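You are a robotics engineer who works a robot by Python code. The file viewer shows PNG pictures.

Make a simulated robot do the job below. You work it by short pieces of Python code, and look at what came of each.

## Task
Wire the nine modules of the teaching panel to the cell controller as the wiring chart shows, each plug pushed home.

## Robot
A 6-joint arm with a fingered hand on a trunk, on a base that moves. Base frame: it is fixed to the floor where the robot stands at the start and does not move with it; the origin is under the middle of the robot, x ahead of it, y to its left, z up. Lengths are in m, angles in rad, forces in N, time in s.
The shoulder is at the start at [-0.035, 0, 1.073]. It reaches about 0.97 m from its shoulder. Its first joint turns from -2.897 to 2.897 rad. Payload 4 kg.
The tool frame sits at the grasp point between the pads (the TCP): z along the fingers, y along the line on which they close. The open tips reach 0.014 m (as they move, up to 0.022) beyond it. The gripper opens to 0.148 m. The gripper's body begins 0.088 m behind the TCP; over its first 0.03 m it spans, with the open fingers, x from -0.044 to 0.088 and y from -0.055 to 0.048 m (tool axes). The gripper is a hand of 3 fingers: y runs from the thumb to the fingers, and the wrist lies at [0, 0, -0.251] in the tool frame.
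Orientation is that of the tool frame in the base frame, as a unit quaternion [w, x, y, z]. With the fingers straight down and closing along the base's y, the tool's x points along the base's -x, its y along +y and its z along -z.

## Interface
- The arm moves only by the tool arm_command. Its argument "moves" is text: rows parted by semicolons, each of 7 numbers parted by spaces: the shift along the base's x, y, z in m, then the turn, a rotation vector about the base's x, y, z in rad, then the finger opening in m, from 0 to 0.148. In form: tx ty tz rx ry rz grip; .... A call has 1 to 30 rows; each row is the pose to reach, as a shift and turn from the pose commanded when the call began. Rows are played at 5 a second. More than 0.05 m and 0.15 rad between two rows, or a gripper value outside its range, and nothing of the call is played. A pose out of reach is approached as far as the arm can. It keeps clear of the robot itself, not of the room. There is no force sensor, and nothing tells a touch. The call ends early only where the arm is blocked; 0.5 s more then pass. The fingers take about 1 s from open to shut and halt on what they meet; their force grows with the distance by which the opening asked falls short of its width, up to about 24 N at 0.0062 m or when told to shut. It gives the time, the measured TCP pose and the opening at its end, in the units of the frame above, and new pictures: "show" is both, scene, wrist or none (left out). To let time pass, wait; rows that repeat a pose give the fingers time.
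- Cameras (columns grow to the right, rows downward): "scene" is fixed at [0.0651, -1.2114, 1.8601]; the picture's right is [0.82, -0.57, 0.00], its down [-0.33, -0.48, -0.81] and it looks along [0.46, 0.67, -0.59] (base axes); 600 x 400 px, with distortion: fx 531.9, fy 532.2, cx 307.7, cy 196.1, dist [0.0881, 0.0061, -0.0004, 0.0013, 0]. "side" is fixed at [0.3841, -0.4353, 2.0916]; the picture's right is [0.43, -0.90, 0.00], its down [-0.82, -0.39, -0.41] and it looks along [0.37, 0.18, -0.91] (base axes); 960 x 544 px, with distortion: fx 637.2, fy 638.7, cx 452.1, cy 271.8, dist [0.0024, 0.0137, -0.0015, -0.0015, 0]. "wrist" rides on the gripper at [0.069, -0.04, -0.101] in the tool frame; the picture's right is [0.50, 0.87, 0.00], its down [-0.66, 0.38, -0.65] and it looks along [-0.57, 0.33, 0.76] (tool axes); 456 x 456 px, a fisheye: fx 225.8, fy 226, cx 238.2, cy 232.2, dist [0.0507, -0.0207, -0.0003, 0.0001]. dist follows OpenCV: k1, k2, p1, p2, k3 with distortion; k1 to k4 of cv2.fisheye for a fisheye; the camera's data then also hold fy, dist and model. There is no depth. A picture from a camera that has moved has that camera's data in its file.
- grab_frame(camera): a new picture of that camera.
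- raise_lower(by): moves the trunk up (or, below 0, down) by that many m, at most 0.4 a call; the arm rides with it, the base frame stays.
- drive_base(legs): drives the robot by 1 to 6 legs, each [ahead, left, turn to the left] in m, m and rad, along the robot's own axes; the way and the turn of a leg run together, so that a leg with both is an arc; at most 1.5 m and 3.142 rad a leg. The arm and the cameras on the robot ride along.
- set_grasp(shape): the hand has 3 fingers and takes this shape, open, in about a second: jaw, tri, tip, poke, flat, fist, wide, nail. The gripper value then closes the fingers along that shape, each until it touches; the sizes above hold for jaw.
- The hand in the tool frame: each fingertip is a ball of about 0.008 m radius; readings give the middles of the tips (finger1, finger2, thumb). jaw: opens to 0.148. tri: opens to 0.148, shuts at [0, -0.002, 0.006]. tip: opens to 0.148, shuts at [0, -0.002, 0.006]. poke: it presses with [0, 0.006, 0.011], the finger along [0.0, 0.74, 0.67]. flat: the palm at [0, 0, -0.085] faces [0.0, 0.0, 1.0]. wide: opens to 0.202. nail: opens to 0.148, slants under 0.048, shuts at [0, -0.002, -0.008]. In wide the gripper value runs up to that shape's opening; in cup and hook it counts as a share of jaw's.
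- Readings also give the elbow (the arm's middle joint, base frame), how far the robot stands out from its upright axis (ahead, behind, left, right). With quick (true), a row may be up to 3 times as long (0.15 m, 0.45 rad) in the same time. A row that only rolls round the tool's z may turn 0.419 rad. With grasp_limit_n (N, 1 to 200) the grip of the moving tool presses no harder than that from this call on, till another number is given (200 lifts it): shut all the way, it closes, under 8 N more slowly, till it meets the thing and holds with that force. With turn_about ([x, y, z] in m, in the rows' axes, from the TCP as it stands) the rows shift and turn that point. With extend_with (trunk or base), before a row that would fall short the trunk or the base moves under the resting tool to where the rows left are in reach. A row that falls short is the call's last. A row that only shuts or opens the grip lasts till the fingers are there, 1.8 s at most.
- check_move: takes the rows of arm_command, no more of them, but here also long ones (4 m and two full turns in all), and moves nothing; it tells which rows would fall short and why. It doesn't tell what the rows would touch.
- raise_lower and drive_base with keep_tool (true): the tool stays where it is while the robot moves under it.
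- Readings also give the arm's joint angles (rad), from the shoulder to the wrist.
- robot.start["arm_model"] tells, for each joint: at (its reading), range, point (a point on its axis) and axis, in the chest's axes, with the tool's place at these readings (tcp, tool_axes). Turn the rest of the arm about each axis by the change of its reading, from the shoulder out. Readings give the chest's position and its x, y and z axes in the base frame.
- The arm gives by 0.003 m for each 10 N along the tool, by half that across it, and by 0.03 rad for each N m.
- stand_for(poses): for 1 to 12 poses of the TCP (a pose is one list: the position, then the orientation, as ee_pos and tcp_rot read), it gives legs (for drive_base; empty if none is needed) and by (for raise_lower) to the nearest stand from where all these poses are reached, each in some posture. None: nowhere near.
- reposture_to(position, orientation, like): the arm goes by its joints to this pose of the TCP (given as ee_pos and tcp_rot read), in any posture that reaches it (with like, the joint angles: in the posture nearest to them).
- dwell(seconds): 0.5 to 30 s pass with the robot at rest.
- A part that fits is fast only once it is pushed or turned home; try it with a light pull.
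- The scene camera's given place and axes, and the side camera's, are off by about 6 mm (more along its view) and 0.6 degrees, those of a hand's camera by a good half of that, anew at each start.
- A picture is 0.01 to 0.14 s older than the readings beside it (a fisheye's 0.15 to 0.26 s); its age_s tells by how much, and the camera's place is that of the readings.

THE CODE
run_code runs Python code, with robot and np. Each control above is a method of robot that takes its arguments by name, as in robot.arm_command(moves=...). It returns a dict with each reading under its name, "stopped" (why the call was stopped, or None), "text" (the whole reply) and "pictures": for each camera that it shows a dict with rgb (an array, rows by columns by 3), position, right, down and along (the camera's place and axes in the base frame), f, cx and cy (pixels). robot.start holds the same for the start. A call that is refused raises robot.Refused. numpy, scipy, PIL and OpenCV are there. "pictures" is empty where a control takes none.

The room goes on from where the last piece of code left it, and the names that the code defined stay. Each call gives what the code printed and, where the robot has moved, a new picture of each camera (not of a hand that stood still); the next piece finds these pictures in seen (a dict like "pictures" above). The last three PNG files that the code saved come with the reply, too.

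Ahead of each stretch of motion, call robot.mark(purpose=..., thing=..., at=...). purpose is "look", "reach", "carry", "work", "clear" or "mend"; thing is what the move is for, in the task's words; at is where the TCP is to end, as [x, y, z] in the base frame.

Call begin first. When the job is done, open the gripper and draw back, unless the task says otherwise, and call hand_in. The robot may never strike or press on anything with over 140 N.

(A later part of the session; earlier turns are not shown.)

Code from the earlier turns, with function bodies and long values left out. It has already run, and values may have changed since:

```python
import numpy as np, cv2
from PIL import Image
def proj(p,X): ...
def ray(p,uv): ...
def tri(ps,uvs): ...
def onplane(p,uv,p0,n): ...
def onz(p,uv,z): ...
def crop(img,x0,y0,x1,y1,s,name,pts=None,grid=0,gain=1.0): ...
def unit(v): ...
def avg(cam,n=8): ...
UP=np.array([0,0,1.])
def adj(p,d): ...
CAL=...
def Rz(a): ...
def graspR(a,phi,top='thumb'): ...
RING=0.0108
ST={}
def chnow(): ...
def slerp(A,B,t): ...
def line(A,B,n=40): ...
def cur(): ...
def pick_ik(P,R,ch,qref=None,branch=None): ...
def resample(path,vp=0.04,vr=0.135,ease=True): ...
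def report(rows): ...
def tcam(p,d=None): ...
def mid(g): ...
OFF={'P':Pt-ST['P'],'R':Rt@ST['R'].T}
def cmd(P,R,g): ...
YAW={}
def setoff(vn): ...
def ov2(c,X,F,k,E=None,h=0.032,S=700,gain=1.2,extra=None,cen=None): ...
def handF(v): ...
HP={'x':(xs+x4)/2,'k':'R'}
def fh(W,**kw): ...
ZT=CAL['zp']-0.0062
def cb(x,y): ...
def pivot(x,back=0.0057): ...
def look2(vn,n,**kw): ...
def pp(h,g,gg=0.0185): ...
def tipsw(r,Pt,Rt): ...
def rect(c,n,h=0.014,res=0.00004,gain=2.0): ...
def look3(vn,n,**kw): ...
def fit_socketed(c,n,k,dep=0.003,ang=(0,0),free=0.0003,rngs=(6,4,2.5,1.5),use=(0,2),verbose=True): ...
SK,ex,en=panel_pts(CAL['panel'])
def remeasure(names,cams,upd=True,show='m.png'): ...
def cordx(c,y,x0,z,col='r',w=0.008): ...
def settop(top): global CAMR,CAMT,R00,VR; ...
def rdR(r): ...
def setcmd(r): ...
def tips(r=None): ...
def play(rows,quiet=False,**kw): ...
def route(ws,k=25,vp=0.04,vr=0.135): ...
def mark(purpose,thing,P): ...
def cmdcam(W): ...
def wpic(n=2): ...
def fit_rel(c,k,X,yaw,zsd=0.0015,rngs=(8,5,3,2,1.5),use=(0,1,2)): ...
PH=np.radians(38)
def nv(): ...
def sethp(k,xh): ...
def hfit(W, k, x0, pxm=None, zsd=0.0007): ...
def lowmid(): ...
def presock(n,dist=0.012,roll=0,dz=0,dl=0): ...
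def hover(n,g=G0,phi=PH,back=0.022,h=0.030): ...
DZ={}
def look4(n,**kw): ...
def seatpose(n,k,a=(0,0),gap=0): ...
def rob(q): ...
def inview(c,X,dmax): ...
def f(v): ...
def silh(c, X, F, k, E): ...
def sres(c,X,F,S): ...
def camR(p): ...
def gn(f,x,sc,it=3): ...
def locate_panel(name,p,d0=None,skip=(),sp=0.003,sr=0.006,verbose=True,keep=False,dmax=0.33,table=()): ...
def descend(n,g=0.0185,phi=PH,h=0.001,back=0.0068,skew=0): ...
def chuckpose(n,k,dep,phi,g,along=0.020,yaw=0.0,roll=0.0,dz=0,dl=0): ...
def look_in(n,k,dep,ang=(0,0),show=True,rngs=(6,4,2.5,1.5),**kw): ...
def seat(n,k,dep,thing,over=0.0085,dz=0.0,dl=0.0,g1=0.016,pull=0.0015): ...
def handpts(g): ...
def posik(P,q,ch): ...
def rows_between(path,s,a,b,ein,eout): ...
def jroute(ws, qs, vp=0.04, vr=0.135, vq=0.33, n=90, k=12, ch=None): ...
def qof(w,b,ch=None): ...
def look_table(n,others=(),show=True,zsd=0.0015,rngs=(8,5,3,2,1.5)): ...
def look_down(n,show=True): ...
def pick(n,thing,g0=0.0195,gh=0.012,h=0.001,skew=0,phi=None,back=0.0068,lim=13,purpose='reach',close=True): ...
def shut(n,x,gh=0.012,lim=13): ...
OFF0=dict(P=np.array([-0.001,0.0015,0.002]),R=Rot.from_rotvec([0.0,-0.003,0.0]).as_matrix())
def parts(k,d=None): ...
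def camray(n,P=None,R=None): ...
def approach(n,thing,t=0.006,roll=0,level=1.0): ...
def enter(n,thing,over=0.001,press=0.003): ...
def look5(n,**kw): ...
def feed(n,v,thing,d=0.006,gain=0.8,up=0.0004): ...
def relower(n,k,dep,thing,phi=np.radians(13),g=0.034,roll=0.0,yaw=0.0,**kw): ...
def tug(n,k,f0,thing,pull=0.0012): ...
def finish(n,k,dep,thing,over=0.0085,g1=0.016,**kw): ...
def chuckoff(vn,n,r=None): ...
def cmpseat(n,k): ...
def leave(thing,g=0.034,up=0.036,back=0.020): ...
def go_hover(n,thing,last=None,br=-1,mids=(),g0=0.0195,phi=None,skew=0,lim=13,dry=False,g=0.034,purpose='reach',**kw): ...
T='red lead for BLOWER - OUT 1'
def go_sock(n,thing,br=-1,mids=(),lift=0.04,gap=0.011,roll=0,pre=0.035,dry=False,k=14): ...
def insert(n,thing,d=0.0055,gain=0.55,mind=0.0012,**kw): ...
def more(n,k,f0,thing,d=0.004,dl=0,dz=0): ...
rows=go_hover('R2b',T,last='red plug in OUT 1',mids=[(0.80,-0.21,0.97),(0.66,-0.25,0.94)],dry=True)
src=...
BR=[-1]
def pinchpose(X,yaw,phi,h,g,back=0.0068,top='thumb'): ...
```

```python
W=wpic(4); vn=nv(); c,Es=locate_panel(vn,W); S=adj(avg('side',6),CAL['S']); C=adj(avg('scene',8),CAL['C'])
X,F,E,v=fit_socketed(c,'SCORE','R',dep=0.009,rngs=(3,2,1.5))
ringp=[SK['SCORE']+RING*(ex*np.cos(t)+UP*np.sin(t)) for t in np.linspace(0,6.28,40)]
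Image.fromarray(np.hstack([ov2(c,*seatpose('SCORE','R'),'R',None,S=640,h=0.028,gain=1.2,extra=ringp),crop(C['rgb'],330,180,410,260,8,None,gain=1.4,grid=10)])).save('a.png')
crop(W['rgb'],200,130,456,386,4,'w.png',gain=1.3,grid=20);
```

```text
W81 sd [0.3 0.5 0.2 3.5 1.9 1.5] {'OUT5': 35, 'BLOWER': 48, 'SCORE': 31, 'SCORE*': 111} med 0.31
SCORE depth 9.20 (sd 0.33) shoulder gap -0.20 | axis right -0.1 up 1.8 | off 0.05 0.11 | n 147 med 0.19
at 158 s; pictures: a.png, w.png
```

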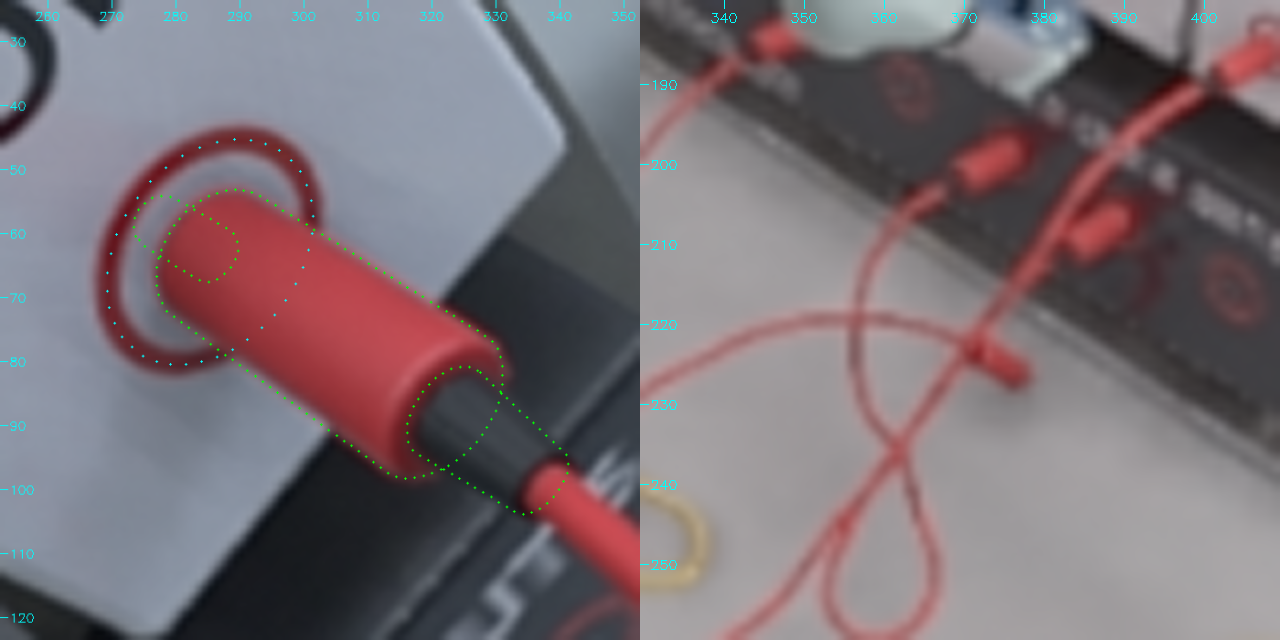

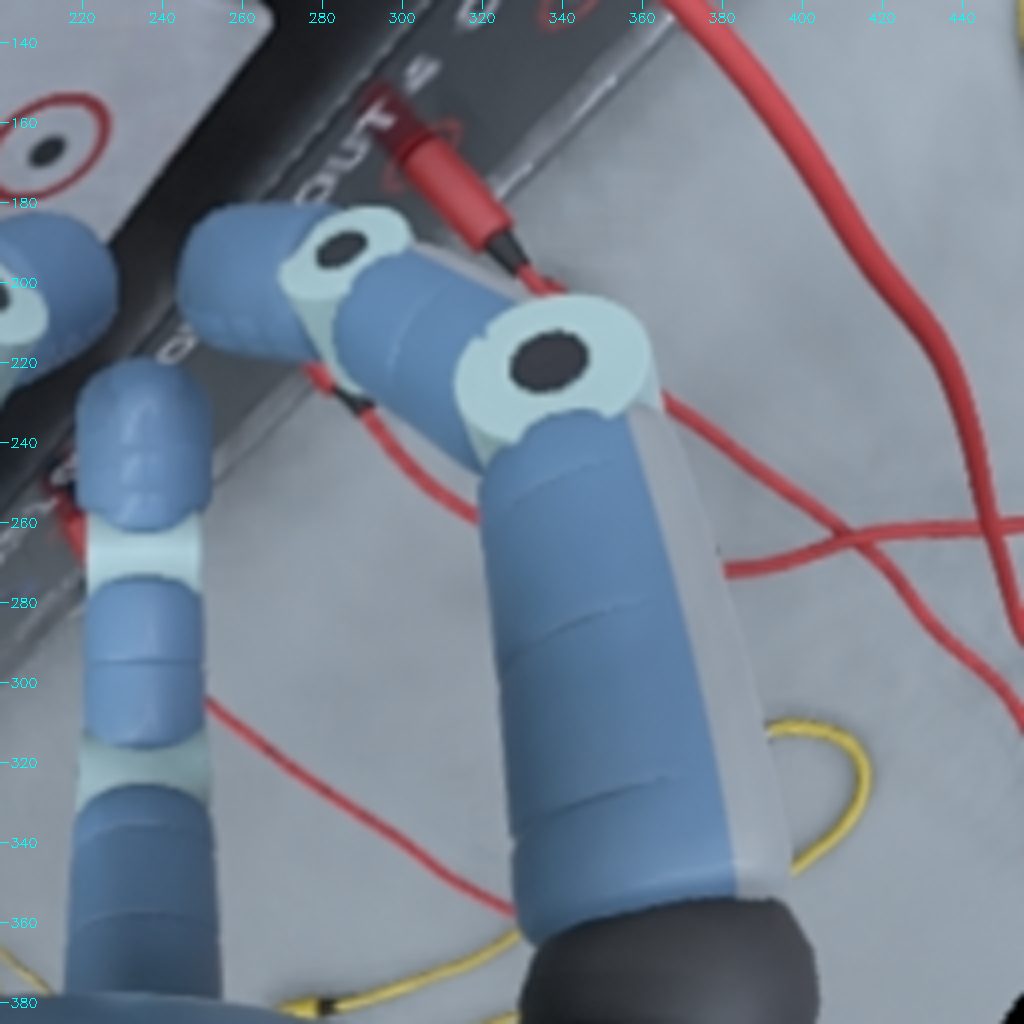

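```python
print(tri([c,C],[[338,203],[377,226.5]]))
def curve3(c1,pts1,c2,pts2,N=200):
    from scipy.interpolate import splprep,splev
    t,_=splprep(np.array(pts2,float).T,s=0,k=min(3,len(pts2)-1)); U=np.array(splev(np.linspace(0,1,N),t)).T; R2=ray(c2,U); out=[]
    for p in pts1:
        r1=ray(c1,p)[0]; b=c2['position']-c1['position']; n=np.cross(r1,R2); d=np.abs(n@b)/np.linalg.norm(n,axis=1); i=d.argmin()
        X,e=tri([c1,c2],[p,U[i]]); out.append(X); print(p,np.round(X,3),'miss %.1f'%(d[i]*1e3),'u',i)
    return out
Image.fromarray(np.hstack([crop(S['rgb'],410,210,570,380,5,None,gain=1.3,grid=10),crop(C['rgb'],290,170,420,308,6,None,gain=1.3,grid=10)[:828].repeat(1,0)][:1])).save('s.png')
crop(C['rgb'],290,170,420,300,7,'c.png',gain=1.3,grid=10);
```

```text
(array([ 0.9426, -0.2897,  0.8284]), [array([-0.05,  0.28]), array([0.11, 0.02])])
at 158 s; pictures: s.png, c.png
```

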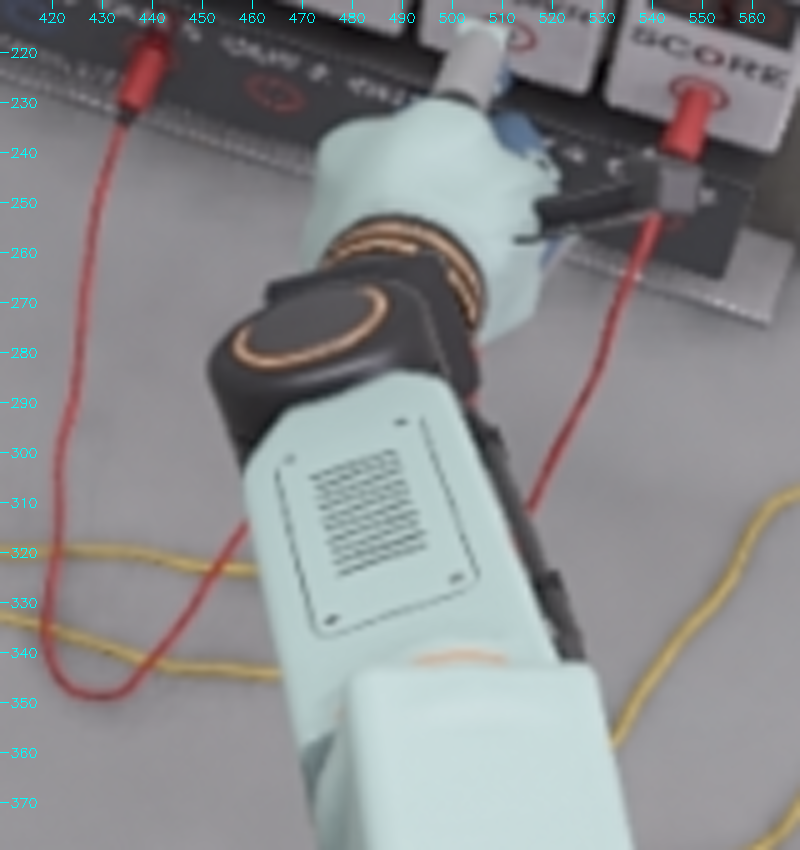

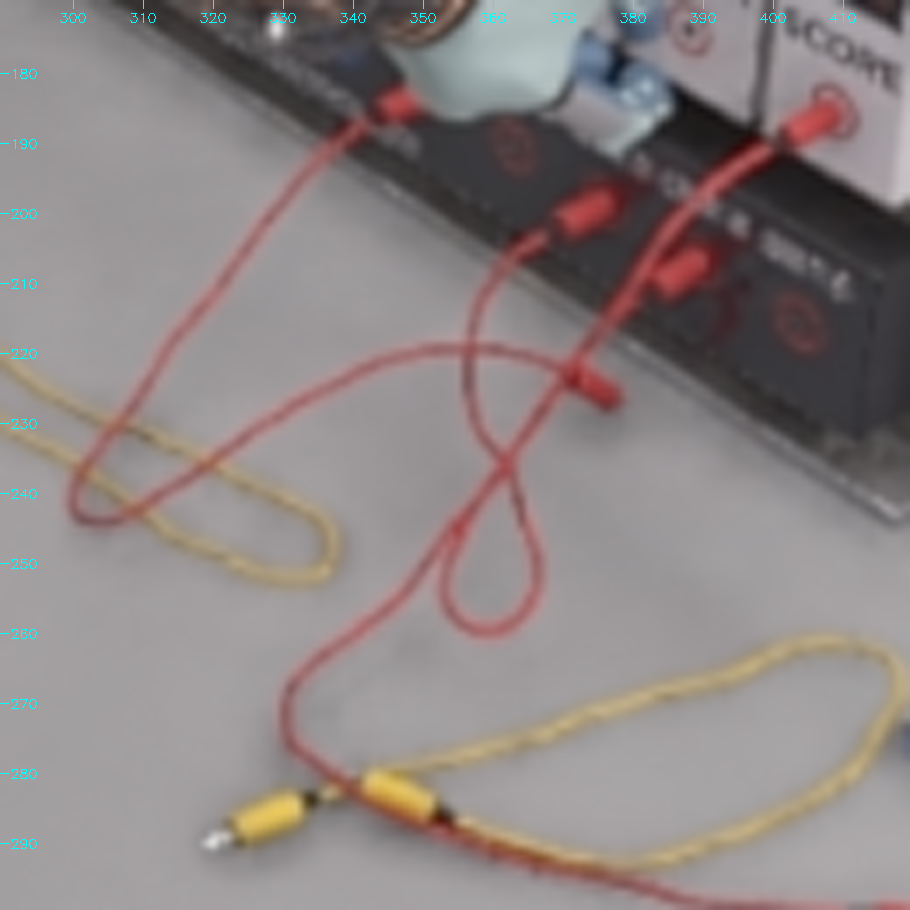

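```python
print('dropped cord'); k1=curve3(S,[(430,349),(440,342),(450,328),(458,315)],C,[(300,241),(304,244),(312,241),(320,236),(330,229),(340,223),(350,219.8),(357,219.3),(365,220.5),(371,223)])
print('OUT3 cord'); k2=curve3(c,[(292,234),(305,250),(318,259),(382,272),(400,269),(415,264),(440,261),(454,260.5)],C,[(368,203),(363,206),(359,211),(356.7,219),(356.5,226),(358.5,232),(362,237),(365,245),(366.5,252),(364.5,258),(360,260)])
print('OUT4 cord'); k3=curve3(c,[(331,198),(368,232),(390,247),(415,265),(435,290),(454,310)],C,[(381,211),(375,218),(369,226),(362,236),(355,245),(347,255),(338,262),(331,269),(332,276),(340,282)])
print('SCORE cord'); k4=curve3(c,[(372,132),(395,160),(415,190),(435,215),(444,245),(447,270),(454,288)],C,[(401,190),(392,195),(385,202),(380,210),(373,220),(366,231),(358,241),(354,247),(353,254),(356,259),(360,260)])
print('OUT1 cord'); k5=curve3(S,[(433,238),(428,255),(425,285),(421.5,305),(421,325),(419,338)],C,[(343,186),(334,193),(326,203),(320,212),(313,220),(307,230),(301,238),(300,242)])
```

```text
dropped cord
(430, 349) [ 0.713 -0.229  0.829] miss 0.0 u 11
(440, 342) [ 0.732 -0.243  0.839] miss 0.1 u 33
(450, 328) [ 0.764 -0.25   0.854] miss 0.2 u 64
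(458, 315) [ 0.792 -0.255  0.868] miss 0.1 u 91
OUT3 cord
(292, 234) [ 0.963 -0.17   0.746] miss 0.1 u 78
(305, 250) [ 0.916 -0.227  0.846] miss 0.0 u 48
(318, 259) [ 0.897 -0.252  0.878] miss 0.0 u 42
(382, 272) [ 0.852 -0.303  0.87 ] miss 0.3 u 91
(400, 269) [ 0.846 -0.32   0.869] miss 0.0 u 105
(415, 264) [ 0.843 -0.335  0.868] miss 0.3 u 118
(440, 261) [ 0.833 -0.358  0.868] miss 0.1 u 136
(454, 260.5) [ 0.814 -0.373  0.823] miss 0.0 u 195
OUT4 cord
(331, 198) [ 0.937 -0.304  0.897] miss 0.1 u 2
(368, 232) [ 0.893 -0.311  0.873] miss 0.0 u 37
(390, 247) [ 0.87  -0.322  0.869] miss 0.2 u 52
(415, 265) [ 0.842 -0.335  0.867] miss 0.1 u 69
(435, 290) [ 0.801 -0.34   0.84 ] miss 0.1 u 105
(454, 310) [ 0.737 -0.35   0.77 ] miss 0.1 u 186
SCORE cord
(372, 132) [ 0.923 -0.363  1.003] miss 0.0 u 18
(395, 160) [ 0.909 -0.363  0.998] miss 0.1 u 29
(415, 190) [ 0.895 -0.363  0.989] miss 0.2 u 42
(435, 215) [ 0.88  -0.366  0.976] miss 0.1 u 58
(444, 245) [ 0.86  -0.364  0.949] miss 0.1 u 84
(447, 270) [ 0.834 -0.36   0.908] miss 0.1 u 121
(454, 288) [ 0.81  -0.36   0.887] miss 0.0 u 145
OUT1 cord
(433, 238) [ 0.915 -0.138  0.896] miss 0.5 u 9
(428, 255) [ 0.879 -0.144  0.887] miss 0.1 u 39
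(425, 285) [ 0.824 -0.163  0.864] miss 0.2 u 91
(421.5, 305) [ 0.785 -0.174  0.849] miss 0.2 u 127
(421, 325) [ 0.75  -0.19   0.834] miss 0.4 u 163
(419, 338) [ 0.726 -0.197  0.823] miss 0.2 u 187
at 158 s; pictures: none, as the robot has not moved
```

```python
n_=unit(np.cross([0.93-0.792,-0.285+0.255,0],UP))
print(np.round(onplane(C,[(330,229),(340,223),(345,221),(350,219.8),(357,219.3),(365,220.5),(371,223)],[0.792,-0.255,0.868],n_),3))
PC=np.radians(50); aC=np.array([np.cos(-0.19),np.sin(-0.19),0]); RC=graspR(aC,PC); OFF['P']=np.array([0.001,0.001,0.003]); OFF['R']=np.eye(3)
XC=np.array([0.838,-0.264,0.879]); HC=cmd(XC+UP*0.045-aC*0.012-RC@np.array([0,0,0.004]),RC,0.032)
A=cur(); rows=route([A,(A[0]-en*0.06-UP*0.005,slerp(A[1],RC,0.5),0.032),HC],k=20); Q=report(rows); print(np.round(Q[:,4:].T,2))
```

```text
[[ 0.79  -0.255  0.867]
 [ 0.821 -0.261  0.879]
 [ 0.836 -0.265  0.882]
 [ 0.852 -0.268  0.882]
 [ 0.875 -0.273  0.876]
 [ 0.902 -0.279  0.863]
 [ 0.922 -0.283  0.847]]
rows 6 clear table/panel/chart/wall [0.083 0.035 0.148 0.816]
 margin 0.62 max dq [0.06 0.06 0.   0.04 0.21 0.09 0.1 ] end q [-0.72  0.44  0.    1.93  1.75 -0.64  2.05]
[[ 1.34  1.54  1.66  1.7   1.73  1.75]
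 [-0.36 -0.44 -0.53 -0.59 -0.62 -0.64]
 [ 1.99  1.89  1.91  1.98  2.03  2.05]]
at 158 s; pictures: none, as the robot has not moved
```

```python
mark('mend','cord of the red lead for BLOWER - OUT 1',HC[0]); play(rows,grasp_limit_n=13)
W=wpic(3); vn=nv(); c,Es=locate_panel(vn,W); setoff(vn); C=adj(avg('scene',6),CAL['C'])
pts=onplane(C,[(330,229),(340,223),(345,221),(350,219.8),(357,219.3),(365,220.5),(371,223)],[0.792,-0.255,0.868],n_)
crop(W['rgb'],130,60,390,320,4,'w.png',gain=1.3,grid=20,pts=proj(c,pts));
```

```text
t 159.3 err [1.9 2.5 0.6] [-3. -5. -7.] gap 0.0334 tips [[21.2, 12.5, 5.6], [-21.1, 12.3, 6.0], [-0.1, -23.8, 5.7]] q [-0.72, 0.44, 0.0, 1.92, 1.75, -0.65, 2.05]
W82 sd [0.7 0.5 0.5 2.1 3.3 1.7] {'USB': 18, 'OUT2': 23, 'OUT4': 9, 'OUT5': 48, 'PENDANT': 17, 'CAMERA': 43, 'LAMPS': 48, 'BLOWER': 48} med 0.36
true-cmd mm [1.1 1.1 2.9] mrad [ 0.5 -6.3 -0.6]
at 159 s; pictures: scene, wrist, side, w.png
```

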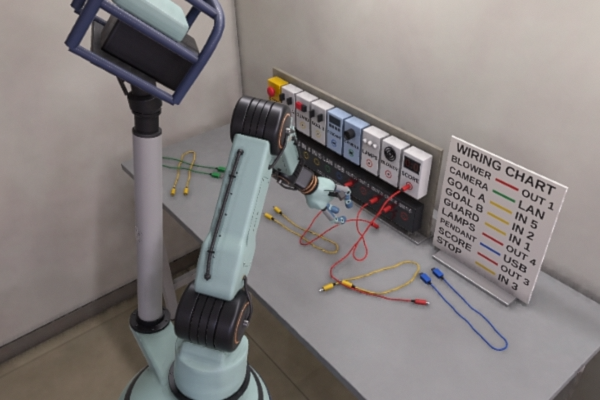

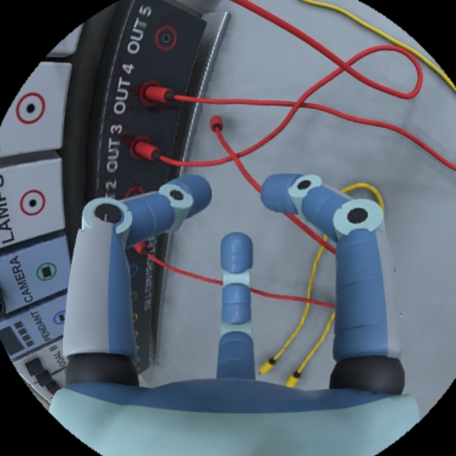

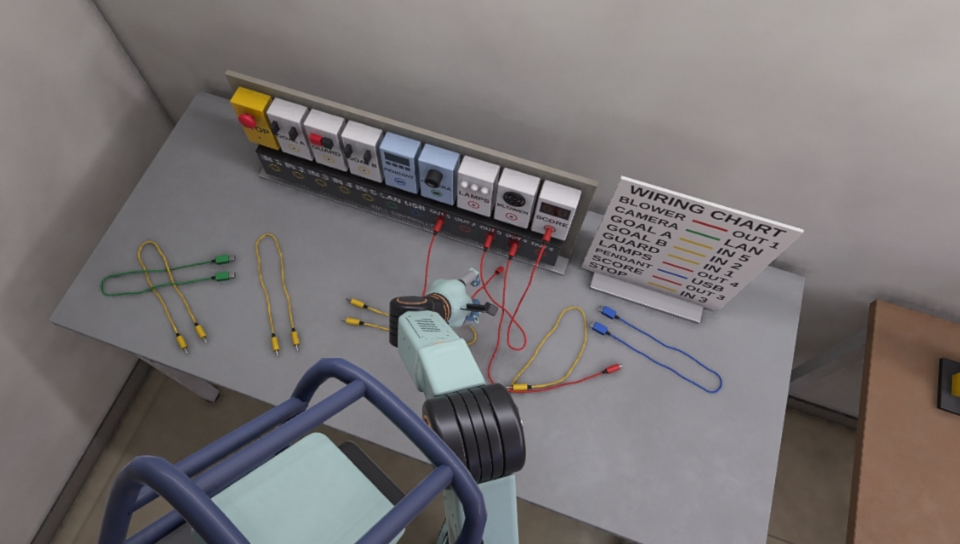

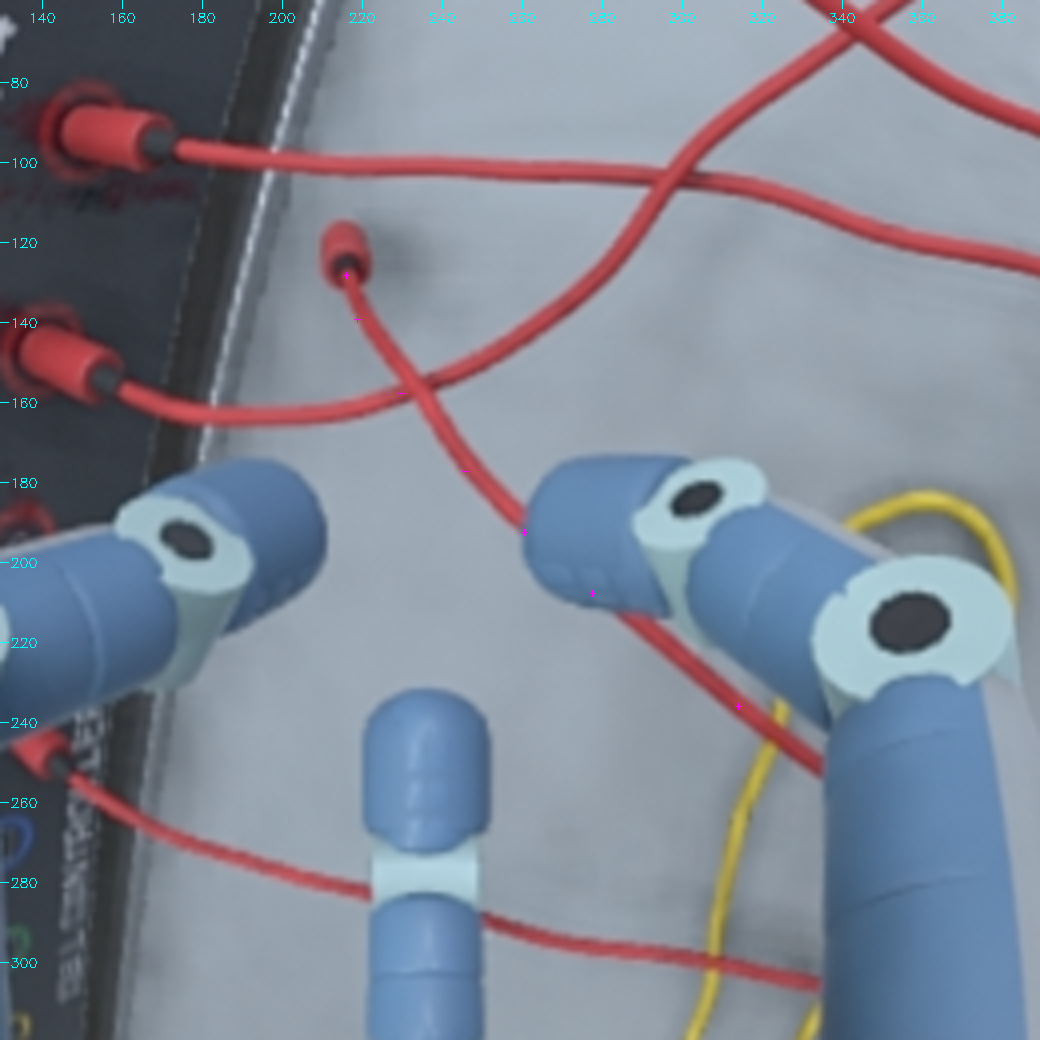

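```python
XC=np.array([0.835,-0.2645,0.880]); G=cmd(XC-RC@np.array([0,0,0.005]),RC,0.026)
rows=[(G[0]+UP*0.022-aC*0.003,G[1],0.030),(G[0]+UP*0.006,G[1],0.026),G,(G[0],G[1],0.0)]
mark('mend','cord of the red lead for BLOWER - OUT 1',G[0]); play(rows,grasp_limit_n=9)
W=wpic(2); crop(W['rgb'],150,120,330,300,4,'w.png',gain=1.3,grid=20);
```

```text
t 161.3 err [2.3 2.8 1.7] [ 1. -4. -1.] gap 0.0 tips [[6.8, 5.4, 6.7], [-9.0, 5.0, 6.5], [-0.1, -10.4, 7.1]] q [-0.7, 0.52, 0.0, 1.92, 1.64, -0.61, 2.17]
at 162 s; pictures: scene, wrist, side, w.png
```

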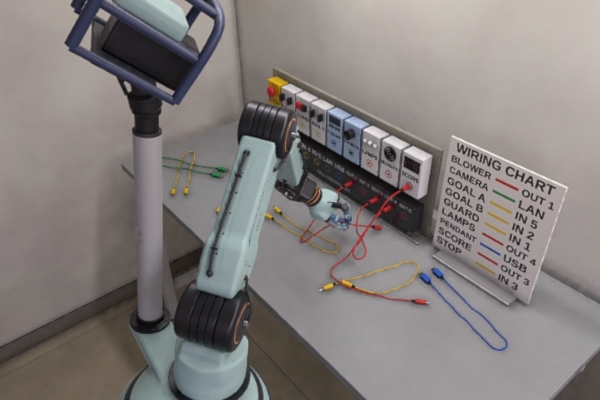

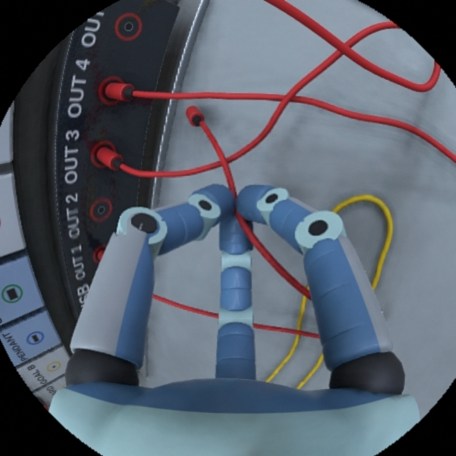

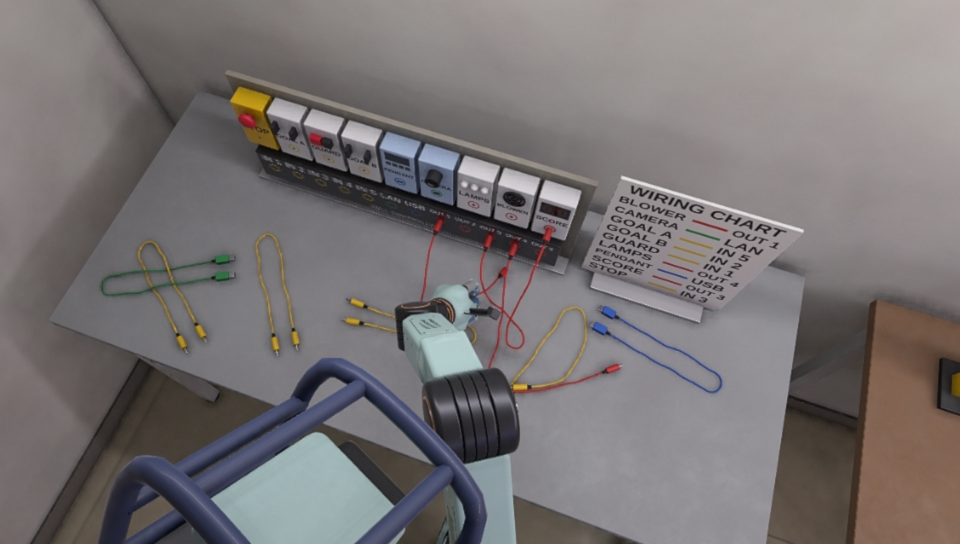

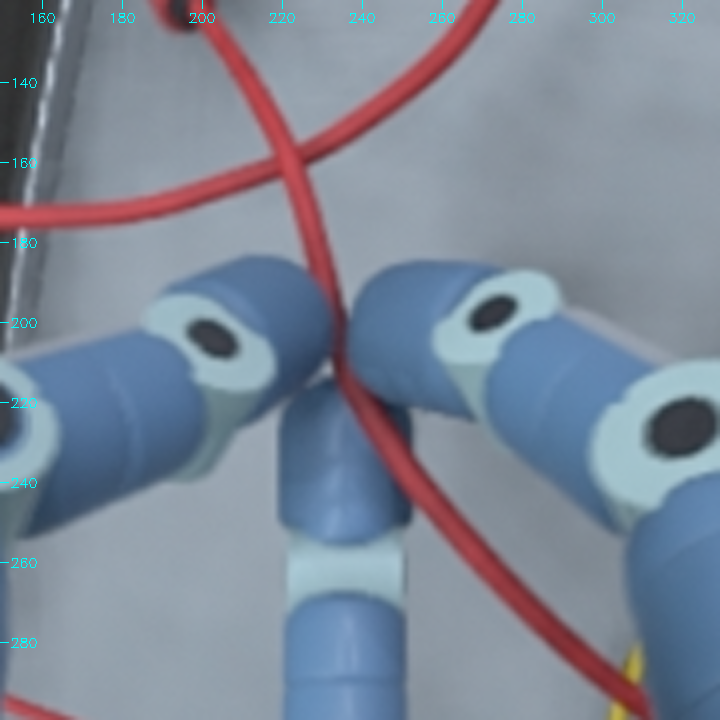

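```python
def cpose(X,hd,phi,g=0.0):
    R=graspR([np.cos(np.radians(hd)),np.sin(np.radians(hd)),0],np.radians(phi)); return cmd(np.array(X)-R@np.array([0,0,0.005]),R,g)
ws=[cur(),cpose([0.82,-0.258,0.945],-13,50),cpose([0.77,-0.25,0.99],-20,50),cpose([0.69,-0.245,0.975],-32,50)]
rows=route(ws,k=30,vp=0.03); Q=report(rows)
mark('mend','red lead for BLOWER - OUT 1',ws[-1][0]); play(rows); W=wpic(2)
```

```text
rows 9 clear table/panel/chart/wall [0.057 0.124 0.243 0.732]
 margin 0.59 max dq [0.06 0.05 0.   0.02 0.09 0.08 0.1 ] end q [-1.03  0.33  0.    1.98  2.12 -1.06  2.25]
t 164.0 err [1.  0.5 2.6] [-4. -1. -5.] gap 0.0 tips [[7.0, 2.0, 7.6], [-6.0, 2.4, 7.0], [0.1, -7.9, 7.9]] q [-1.03, 0.33, 0.0, 1.97, 2.13, -1.07, 2.25]
at 164 s; pictures: scene, wrist, side
```

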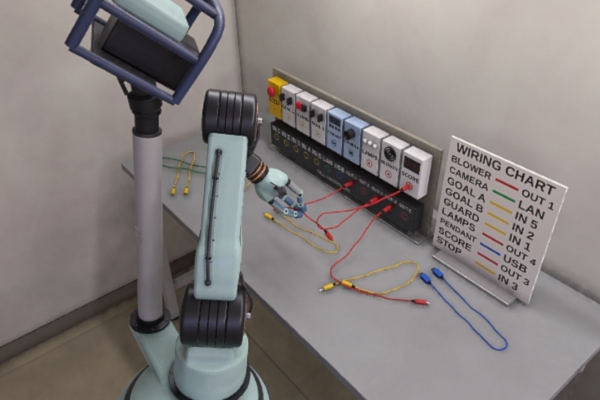

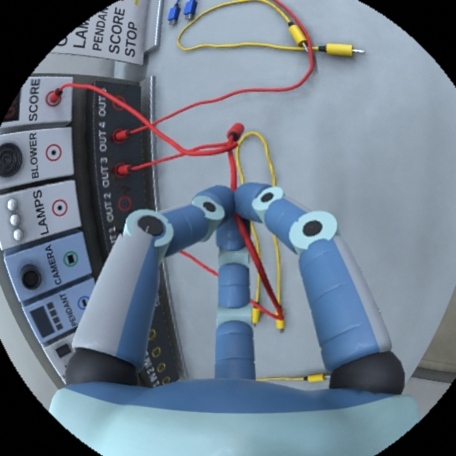

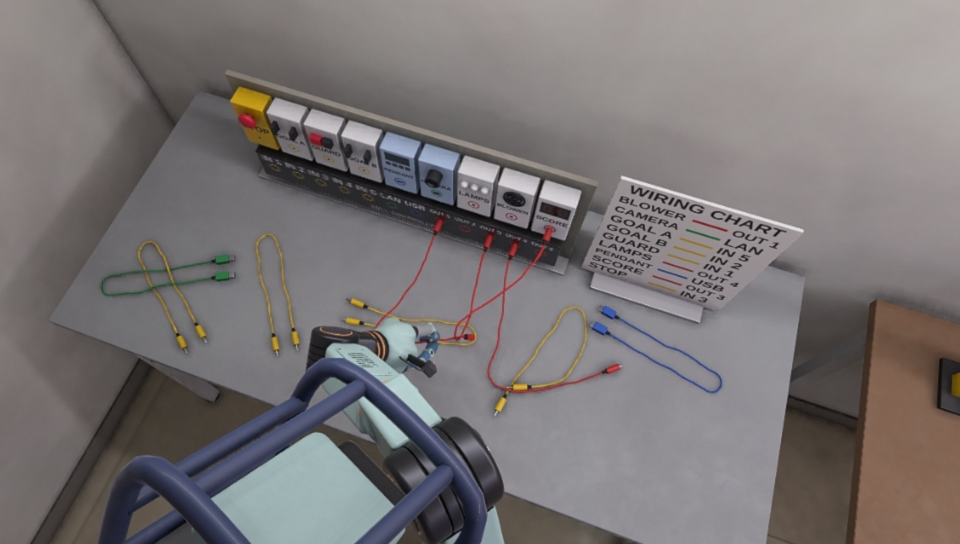

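```python
W=wpic(3); vn=nv(); c,Es=locate_panel(vn,W,dmax=0.45); C=adj(avg('scene',8),CAL['C']); S=adj(avg('side',6),CAL['S'])
Image.fromarray(np.hstack([crop(W['rgb'],160,100,280,220,6,None,gain=1.2,grid=10),crop(C['rgb'],285,195,365,275,9,None,gain=1.3,grid=10)])).save('a.png')
crop(S['rgb'],400,280,520,370,8,'s.png',gain=1.3,grid=10);
```

```text
W83 sd [1.6 1.7 1.3 3.6 4.5 3.9] {'OUT2': 48, 'OUT5': 8, 'PENDANT': 21, 'CAMERA': 40, 'LAMPS': 48, 'BLOWER': 48} med 0.45
at 164 s; pictures: a.png, s.png
```

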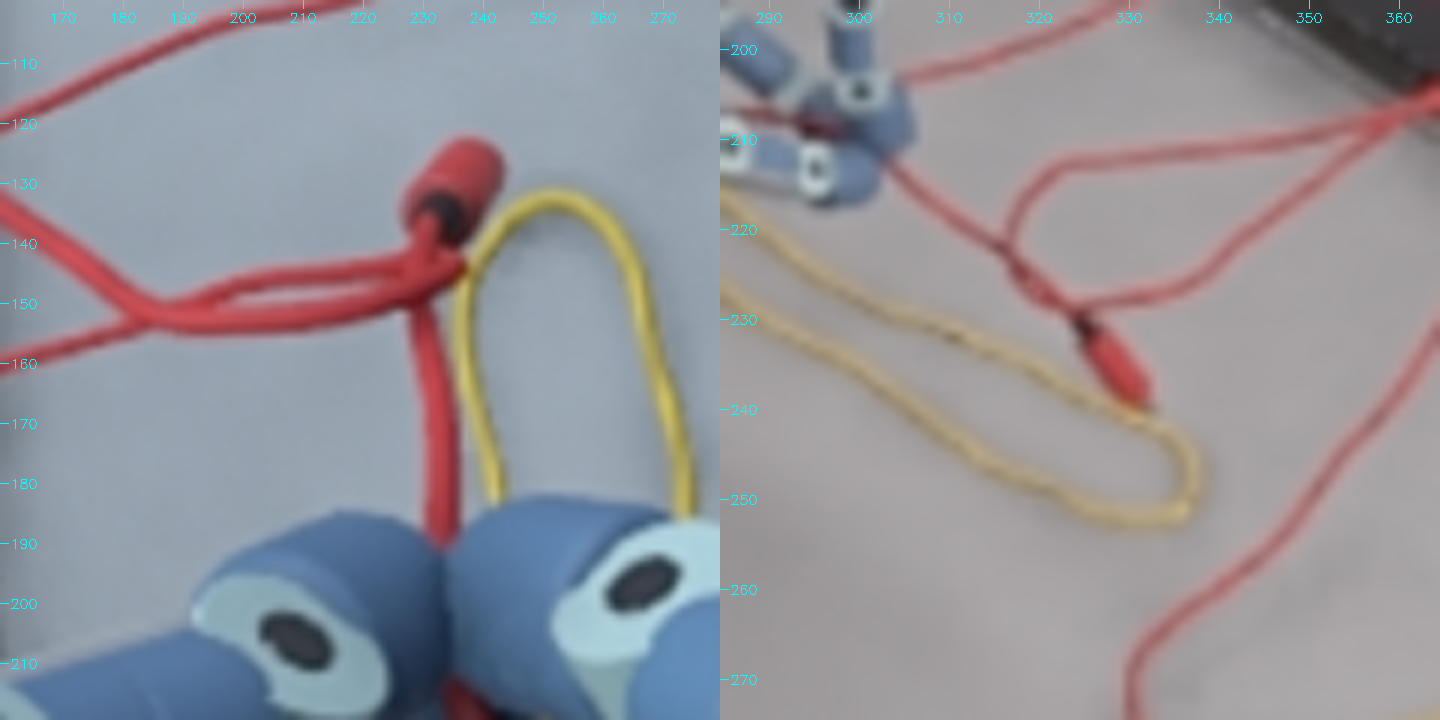

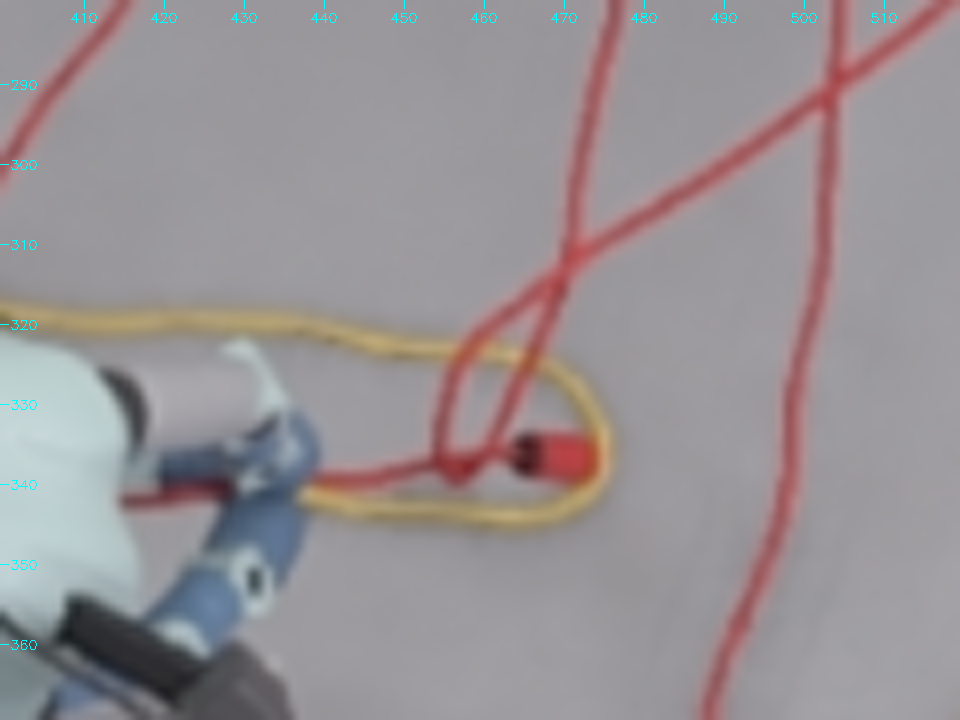

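```python
B=cpose([0.72,-0.15,1.04],-32,50); rows=route([cur(),B],vp=0.025); Q=report(rows)
mark('mend','red lead for BLOWER - OUT 1',B[0]); play(rows); W=wpic(2)
```

```text
rows 7 clear table/panel/chart/wall [0.145 0.226 0.371 0.64 ]
 margin 0.61 max dq [0.01 0.03 0.   0.09 0.03 0.04 0.05] end q [-1.09  0.47  0.    1.54  2.25 -1.28  2.02]
t 165.8 err [1.9 0.8 1.6] [-4.  1. -6.] gap 0.0 tips [[7.0, 2.0, 7.6], [-6.0, 2.4, 7.0], [0.1, -7.9, 7.9]] q [-1.09, 0.47, 0.0, 1.53, 2.25, -1.29, 2.01]
at 166 s; pictures: scene, wrist, side
```

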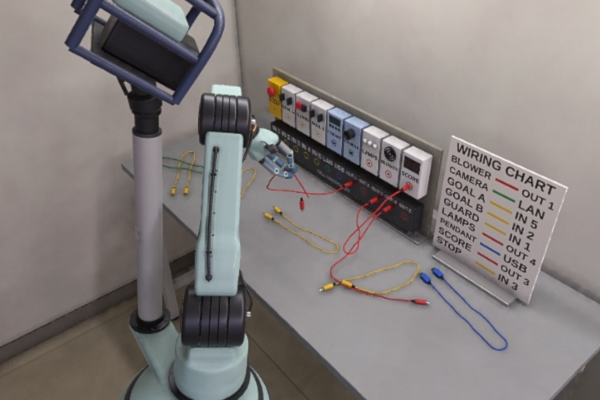

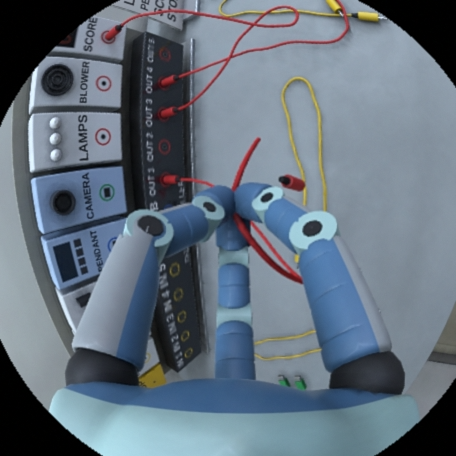

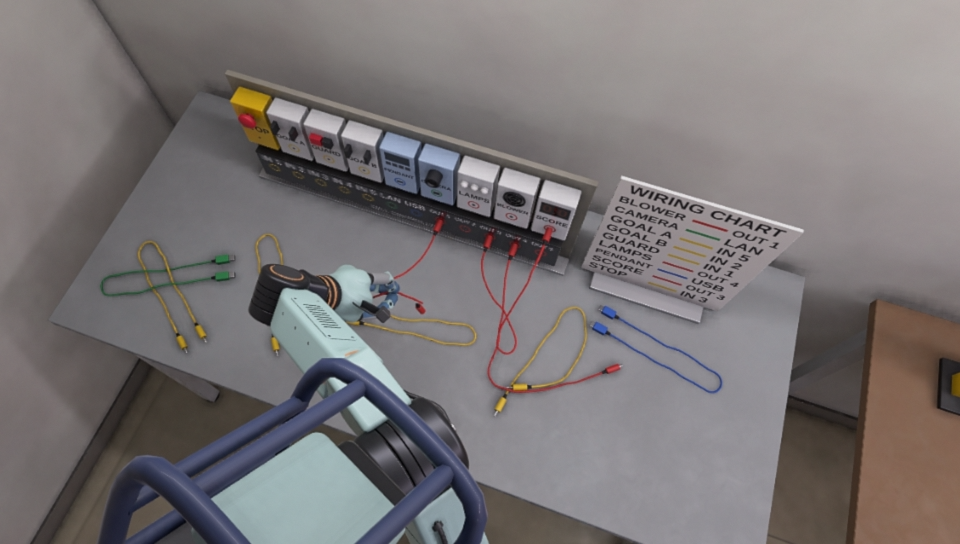

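```python
ws=[cur(),cpose([0.635,-0.215,0.975],-38,50),cpose([0.615,-0.205,0.93],-42,50),cpose([0.575,-0.170,0.848],-48,46)]
rows=route(ws,k=16,vp=0.028); Q=report(rows); print(np.round(Q[-1],2))
mark('mend','red lead for BLOWER - OUT 1',ws[-1][0]); play(rows+[(ws[-1][0],ws[-1][1],0.03)]); W=wpic(2)
```

```text
rows 12 clear table/panel/chart/wall [0.013 0.233 0.403 0.603]
 margin 0.30 max dq [0.02 0.07 0.   0.08 0.01 0.02 0.08] end q [-1.27  0.77  0.    1.75  2.3  -1.23  2.7 ]
[-1.27  0.77  0.    1.75  2.3  -1.23  2.7 ]
t 169.6 err [3.3 0.  2.1] [-1. -2. -1.] gap 0.0307 tips [[20.6, 11.6, 6.3], [-20.8, 12.1, 6.4], [0.5, -22.7, 6.2]] q [-1.27, 0.77, 0.0, 1.75, 2.3, -1.24, 2.7]
at 170 s; pictures: scene, wrist, side
```

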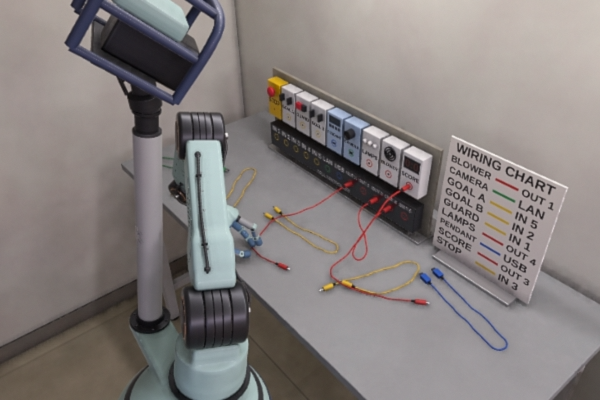

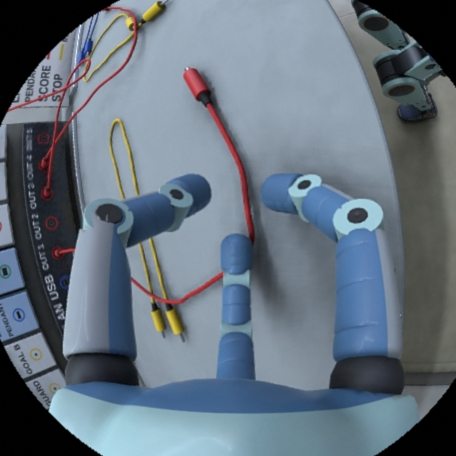

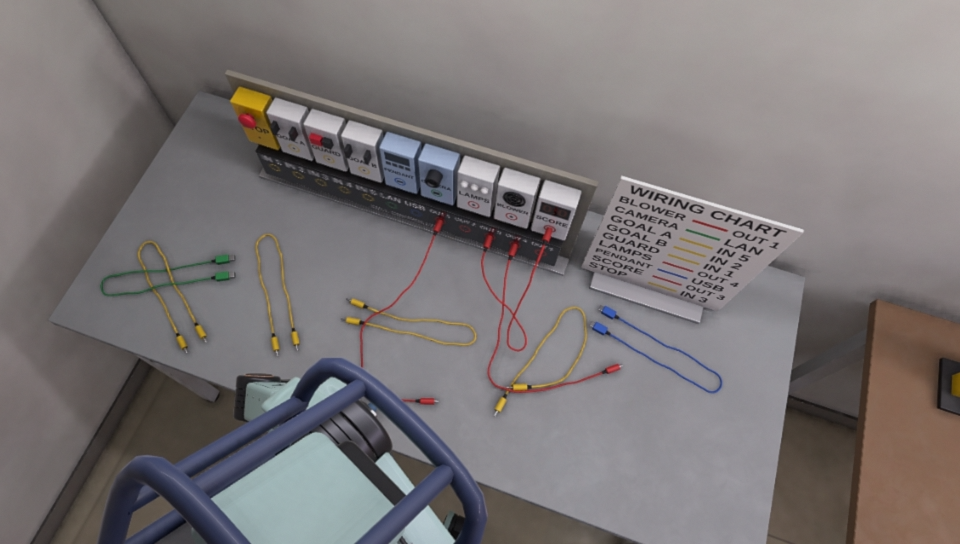

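```python
S=adj(avg('side',6),CAL['S'])
def spot(n,c,uv,uvb,z=None):
    X=onz(c,uv,CAL['zp']+DZ.get(n[0],0))[0]; Xb=onz(c,uvb,CAL['zp']+DZ.get(n[0],0))[0]; CAL[n]=X; YAW[n]=np.arctan2(*(X-Xb)[1::-1]); remeasure([n],[c],show=None)
spot('R2b',S,[427,401.5],[415,401])
T='red lead for BLOWER - OUT 1'
go_hover('R2b',T,purpose='mend',lim=9); look_table('R2b',show=False)
def pick(n,thing,g0=0.0195,gh=0.012,h=0.0062,skew=0,phi=None,back=0.0062,lim=9,purpose='reach',close=True):
    y0=lowmid()[1]; rows=descend(n,g=g0,h=h,skew=skew,phi=phi or PH,back=back); mark(purpose,thing,rows[-1][0]); play(rows)
    for i in range(2):
        if y0-lowmid()[1]<0.0009: play([(ST['P']-UP*0.002,ST['R'],g0)])
    print('deflection %.1f'%((y0-lowmid()[1])*1e3))
    x,d,ne=look_down(n)
    if abs(d[1])>0.0028 or abs(d[0]+back)>0.004 or ne<40: raise RuntimeError('check the grasp')
    if close: shut(n,x,gh,lim)
    return x
x=pick('R2b',T,purpose='mend')
B=(ST['P']+UP*0.04,ST['R'].copy(),ST['g']); mark('carry',T,B[0]); play(resample(line(cur(),B),0.016))
def look_hand(show=True):
    W=wpic(); m=lowmid(); HP['xm']=float(m[0]); x=fh(W,xm=HP['xm'],y0=HP['y0'],x_sd=0.0005,ysd=0.04,use=(0,1,2)); print('tips mid rel. plug: along %.1f left %.1f above %.1f'%tuple(handF(x[3:]).T@(m-x[:3])*1000))
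    if show: Image.fromarray(ov2(tcam(W),x[:3],handF(x[3:]),HP['k'],HP['E'],S=500,h=0.04,gain=1.5)).save('a.png')
look_hand()
```

```text
R2b [ 0.6145 -0.2709  0.8271] yaw -65.9 moved mm [1.1 0.7] deg 0.9 n [70] med 0.15
rows 6 clear [0.014 0.333 0.448 0.606] margin 0.18 min|q6| 1.23 end q [-1.13  0.79  0.    1.74  2.37 -1.39  2.82]
t 171.3 err [1.5 3.1 1.5] [-5. -2. -0.] gap 0.0198 tips [[13.0, 7.5, 4.6], [-14.6, 8.0, 5.2], [-0.7, -17.9, 5.6]] q [-1.13, 0.79, 0.0, 1.73, 2.37, -1.4, 2.82]
W84 sd [3. 3. 3. 6. 6. 6.] {} med 0.00
true-cmd mm [2.8 3.  3.2] mrad [-4.6 -2.9 -1.5]
W84 R2b shift [ 1.3  0.1 -1.3] yaw -65.8 (was -65.9) sd [ 0.9  0.7  1.1 12.4] med 0.15 73
t 172.6 err [2.2 2.4 3.5] [-6. -6. -3.] gap 0.0205 tips [[14.5, 5.6, 5.4], [-15.0, 5.5, 5.3], [-0.7, -17.9, 5.6]] q [-1.09, 0.8, 0.0, 1.8, 2.32, -1.33, 2.86]
deflection 2.2
grip fit [ 0.4  5.4 11.4] [37.4  0.8 -0.1] pivot [0.5 8.9 6.9] n 111 med 0.18
tips mid rel. plug: along -4.9 left 0.7 above 3.5
t 173.3 err [1.  2.3 1.3] [-7. -4. -4.] gap 0.0147 tips [[11.6, 3.8, 4.3], [-11.5, 2.7, 3.4], [0.1, -8.3, 3.1]] q [-1.09, 0.8, 0.0, 1.8, 2.32, -1.32, 2.86]
t 174.8 err [1.2 1.4 2.4] [-7. -4. -4.] gap 0.0138 tips [[7.1, 3.3, 1.9], [-6.6, 3.7, 1.6], [-0.1, -6.5, 2.1]] q [-1.1, 0.72, 0.0, 1.82, 2.34, -1.37, 2.81]
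centre [-0.1  2.8 10.4] pitch/yaw/roll [37.5  0.  -0.1] sd [0.3 0.2 0.5 0.9 0.6 0.1] pinch [-0.1  6.2  5.9] tip [ -0.1 -11.2  28.7] n [33, 13, 55] med 0.18
tips mid rel. plug: along -7.3 left -0.4 above 4.7
at 175 s; pictures: scene, wrist, side, d.png, a.png
```

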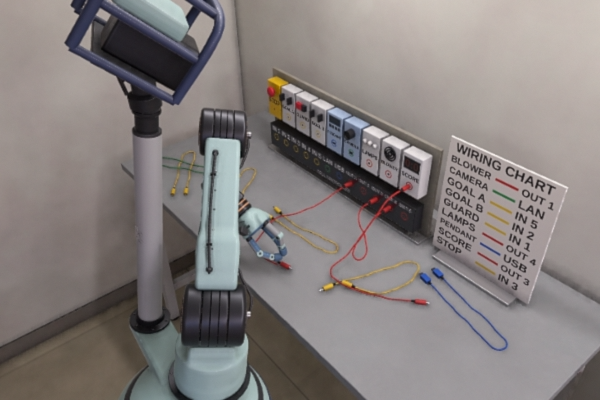

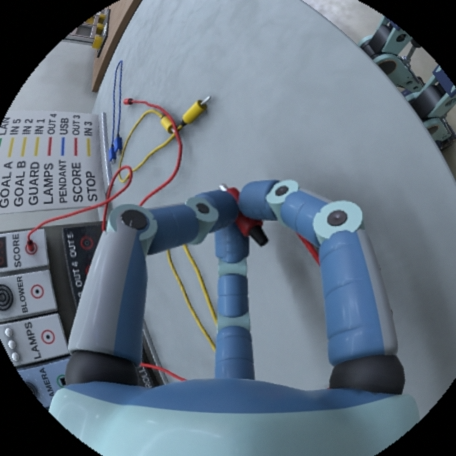

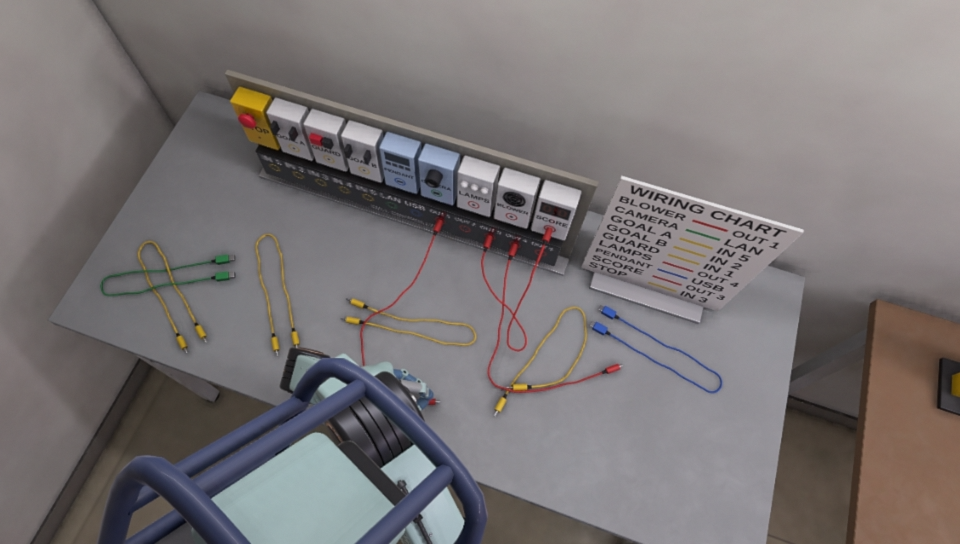

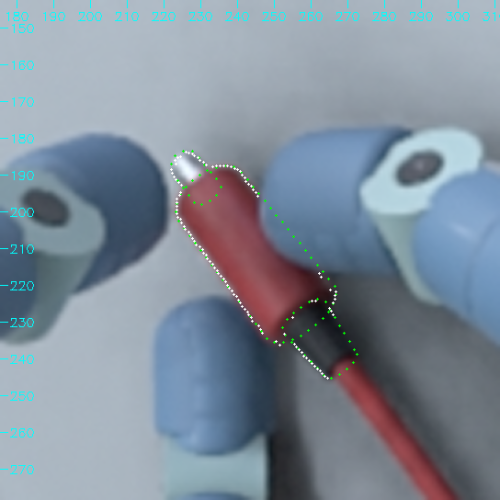

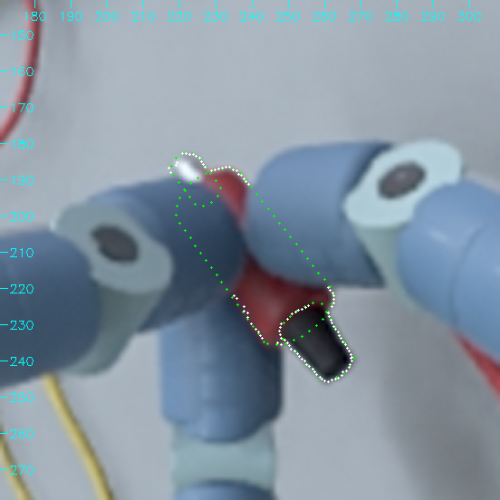

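```python
H=pinchpose(CAL['R2b'],YAW['R2b'],PH,0.030,0.0205,back=0.033)
rows=resample(line(cur(),H),0.016); rows=[(p[0],p[1],0.0205) for p in rows]
mark('mend',T,H[0]); play(rows); S=adj(avg('side',6),CAL['S']); remeasure(['R2b'],[S],show=None); look_table('R2b')
```

```text
t 175.6 err [0.9 2.3 3.2] [-9. -4. -4.] gap 0.02 tips [[16.4, 8.9, 6.0], [-15.8, 8.8, 6.6], [-0.3, -18.2, 5.7]] q [-1.13, 0.78, 0.0, 1.75, 2.36, -1.39, 2.83]
R2b [ 0.6139 -0.2753  0.8271] yaw -68.1 moved mm [-1.9 -4.5] deg -2.4 n [70] med 0.11
W85 sd [3. 3. 3. 6. 6. 6.] {} med 0.00
true-cmd mm [1.5 1.8 2.5] mrad [-8.2 -3.3 -4.3]
W85 R2b shift [-3.   4.6 -2.2] yaw -67.6 (was -68.1) sd [ 1.   0.7  1.2 14.7] med 0.21 70
at 176 s; pictures: scene, wrist, side, a.png
```

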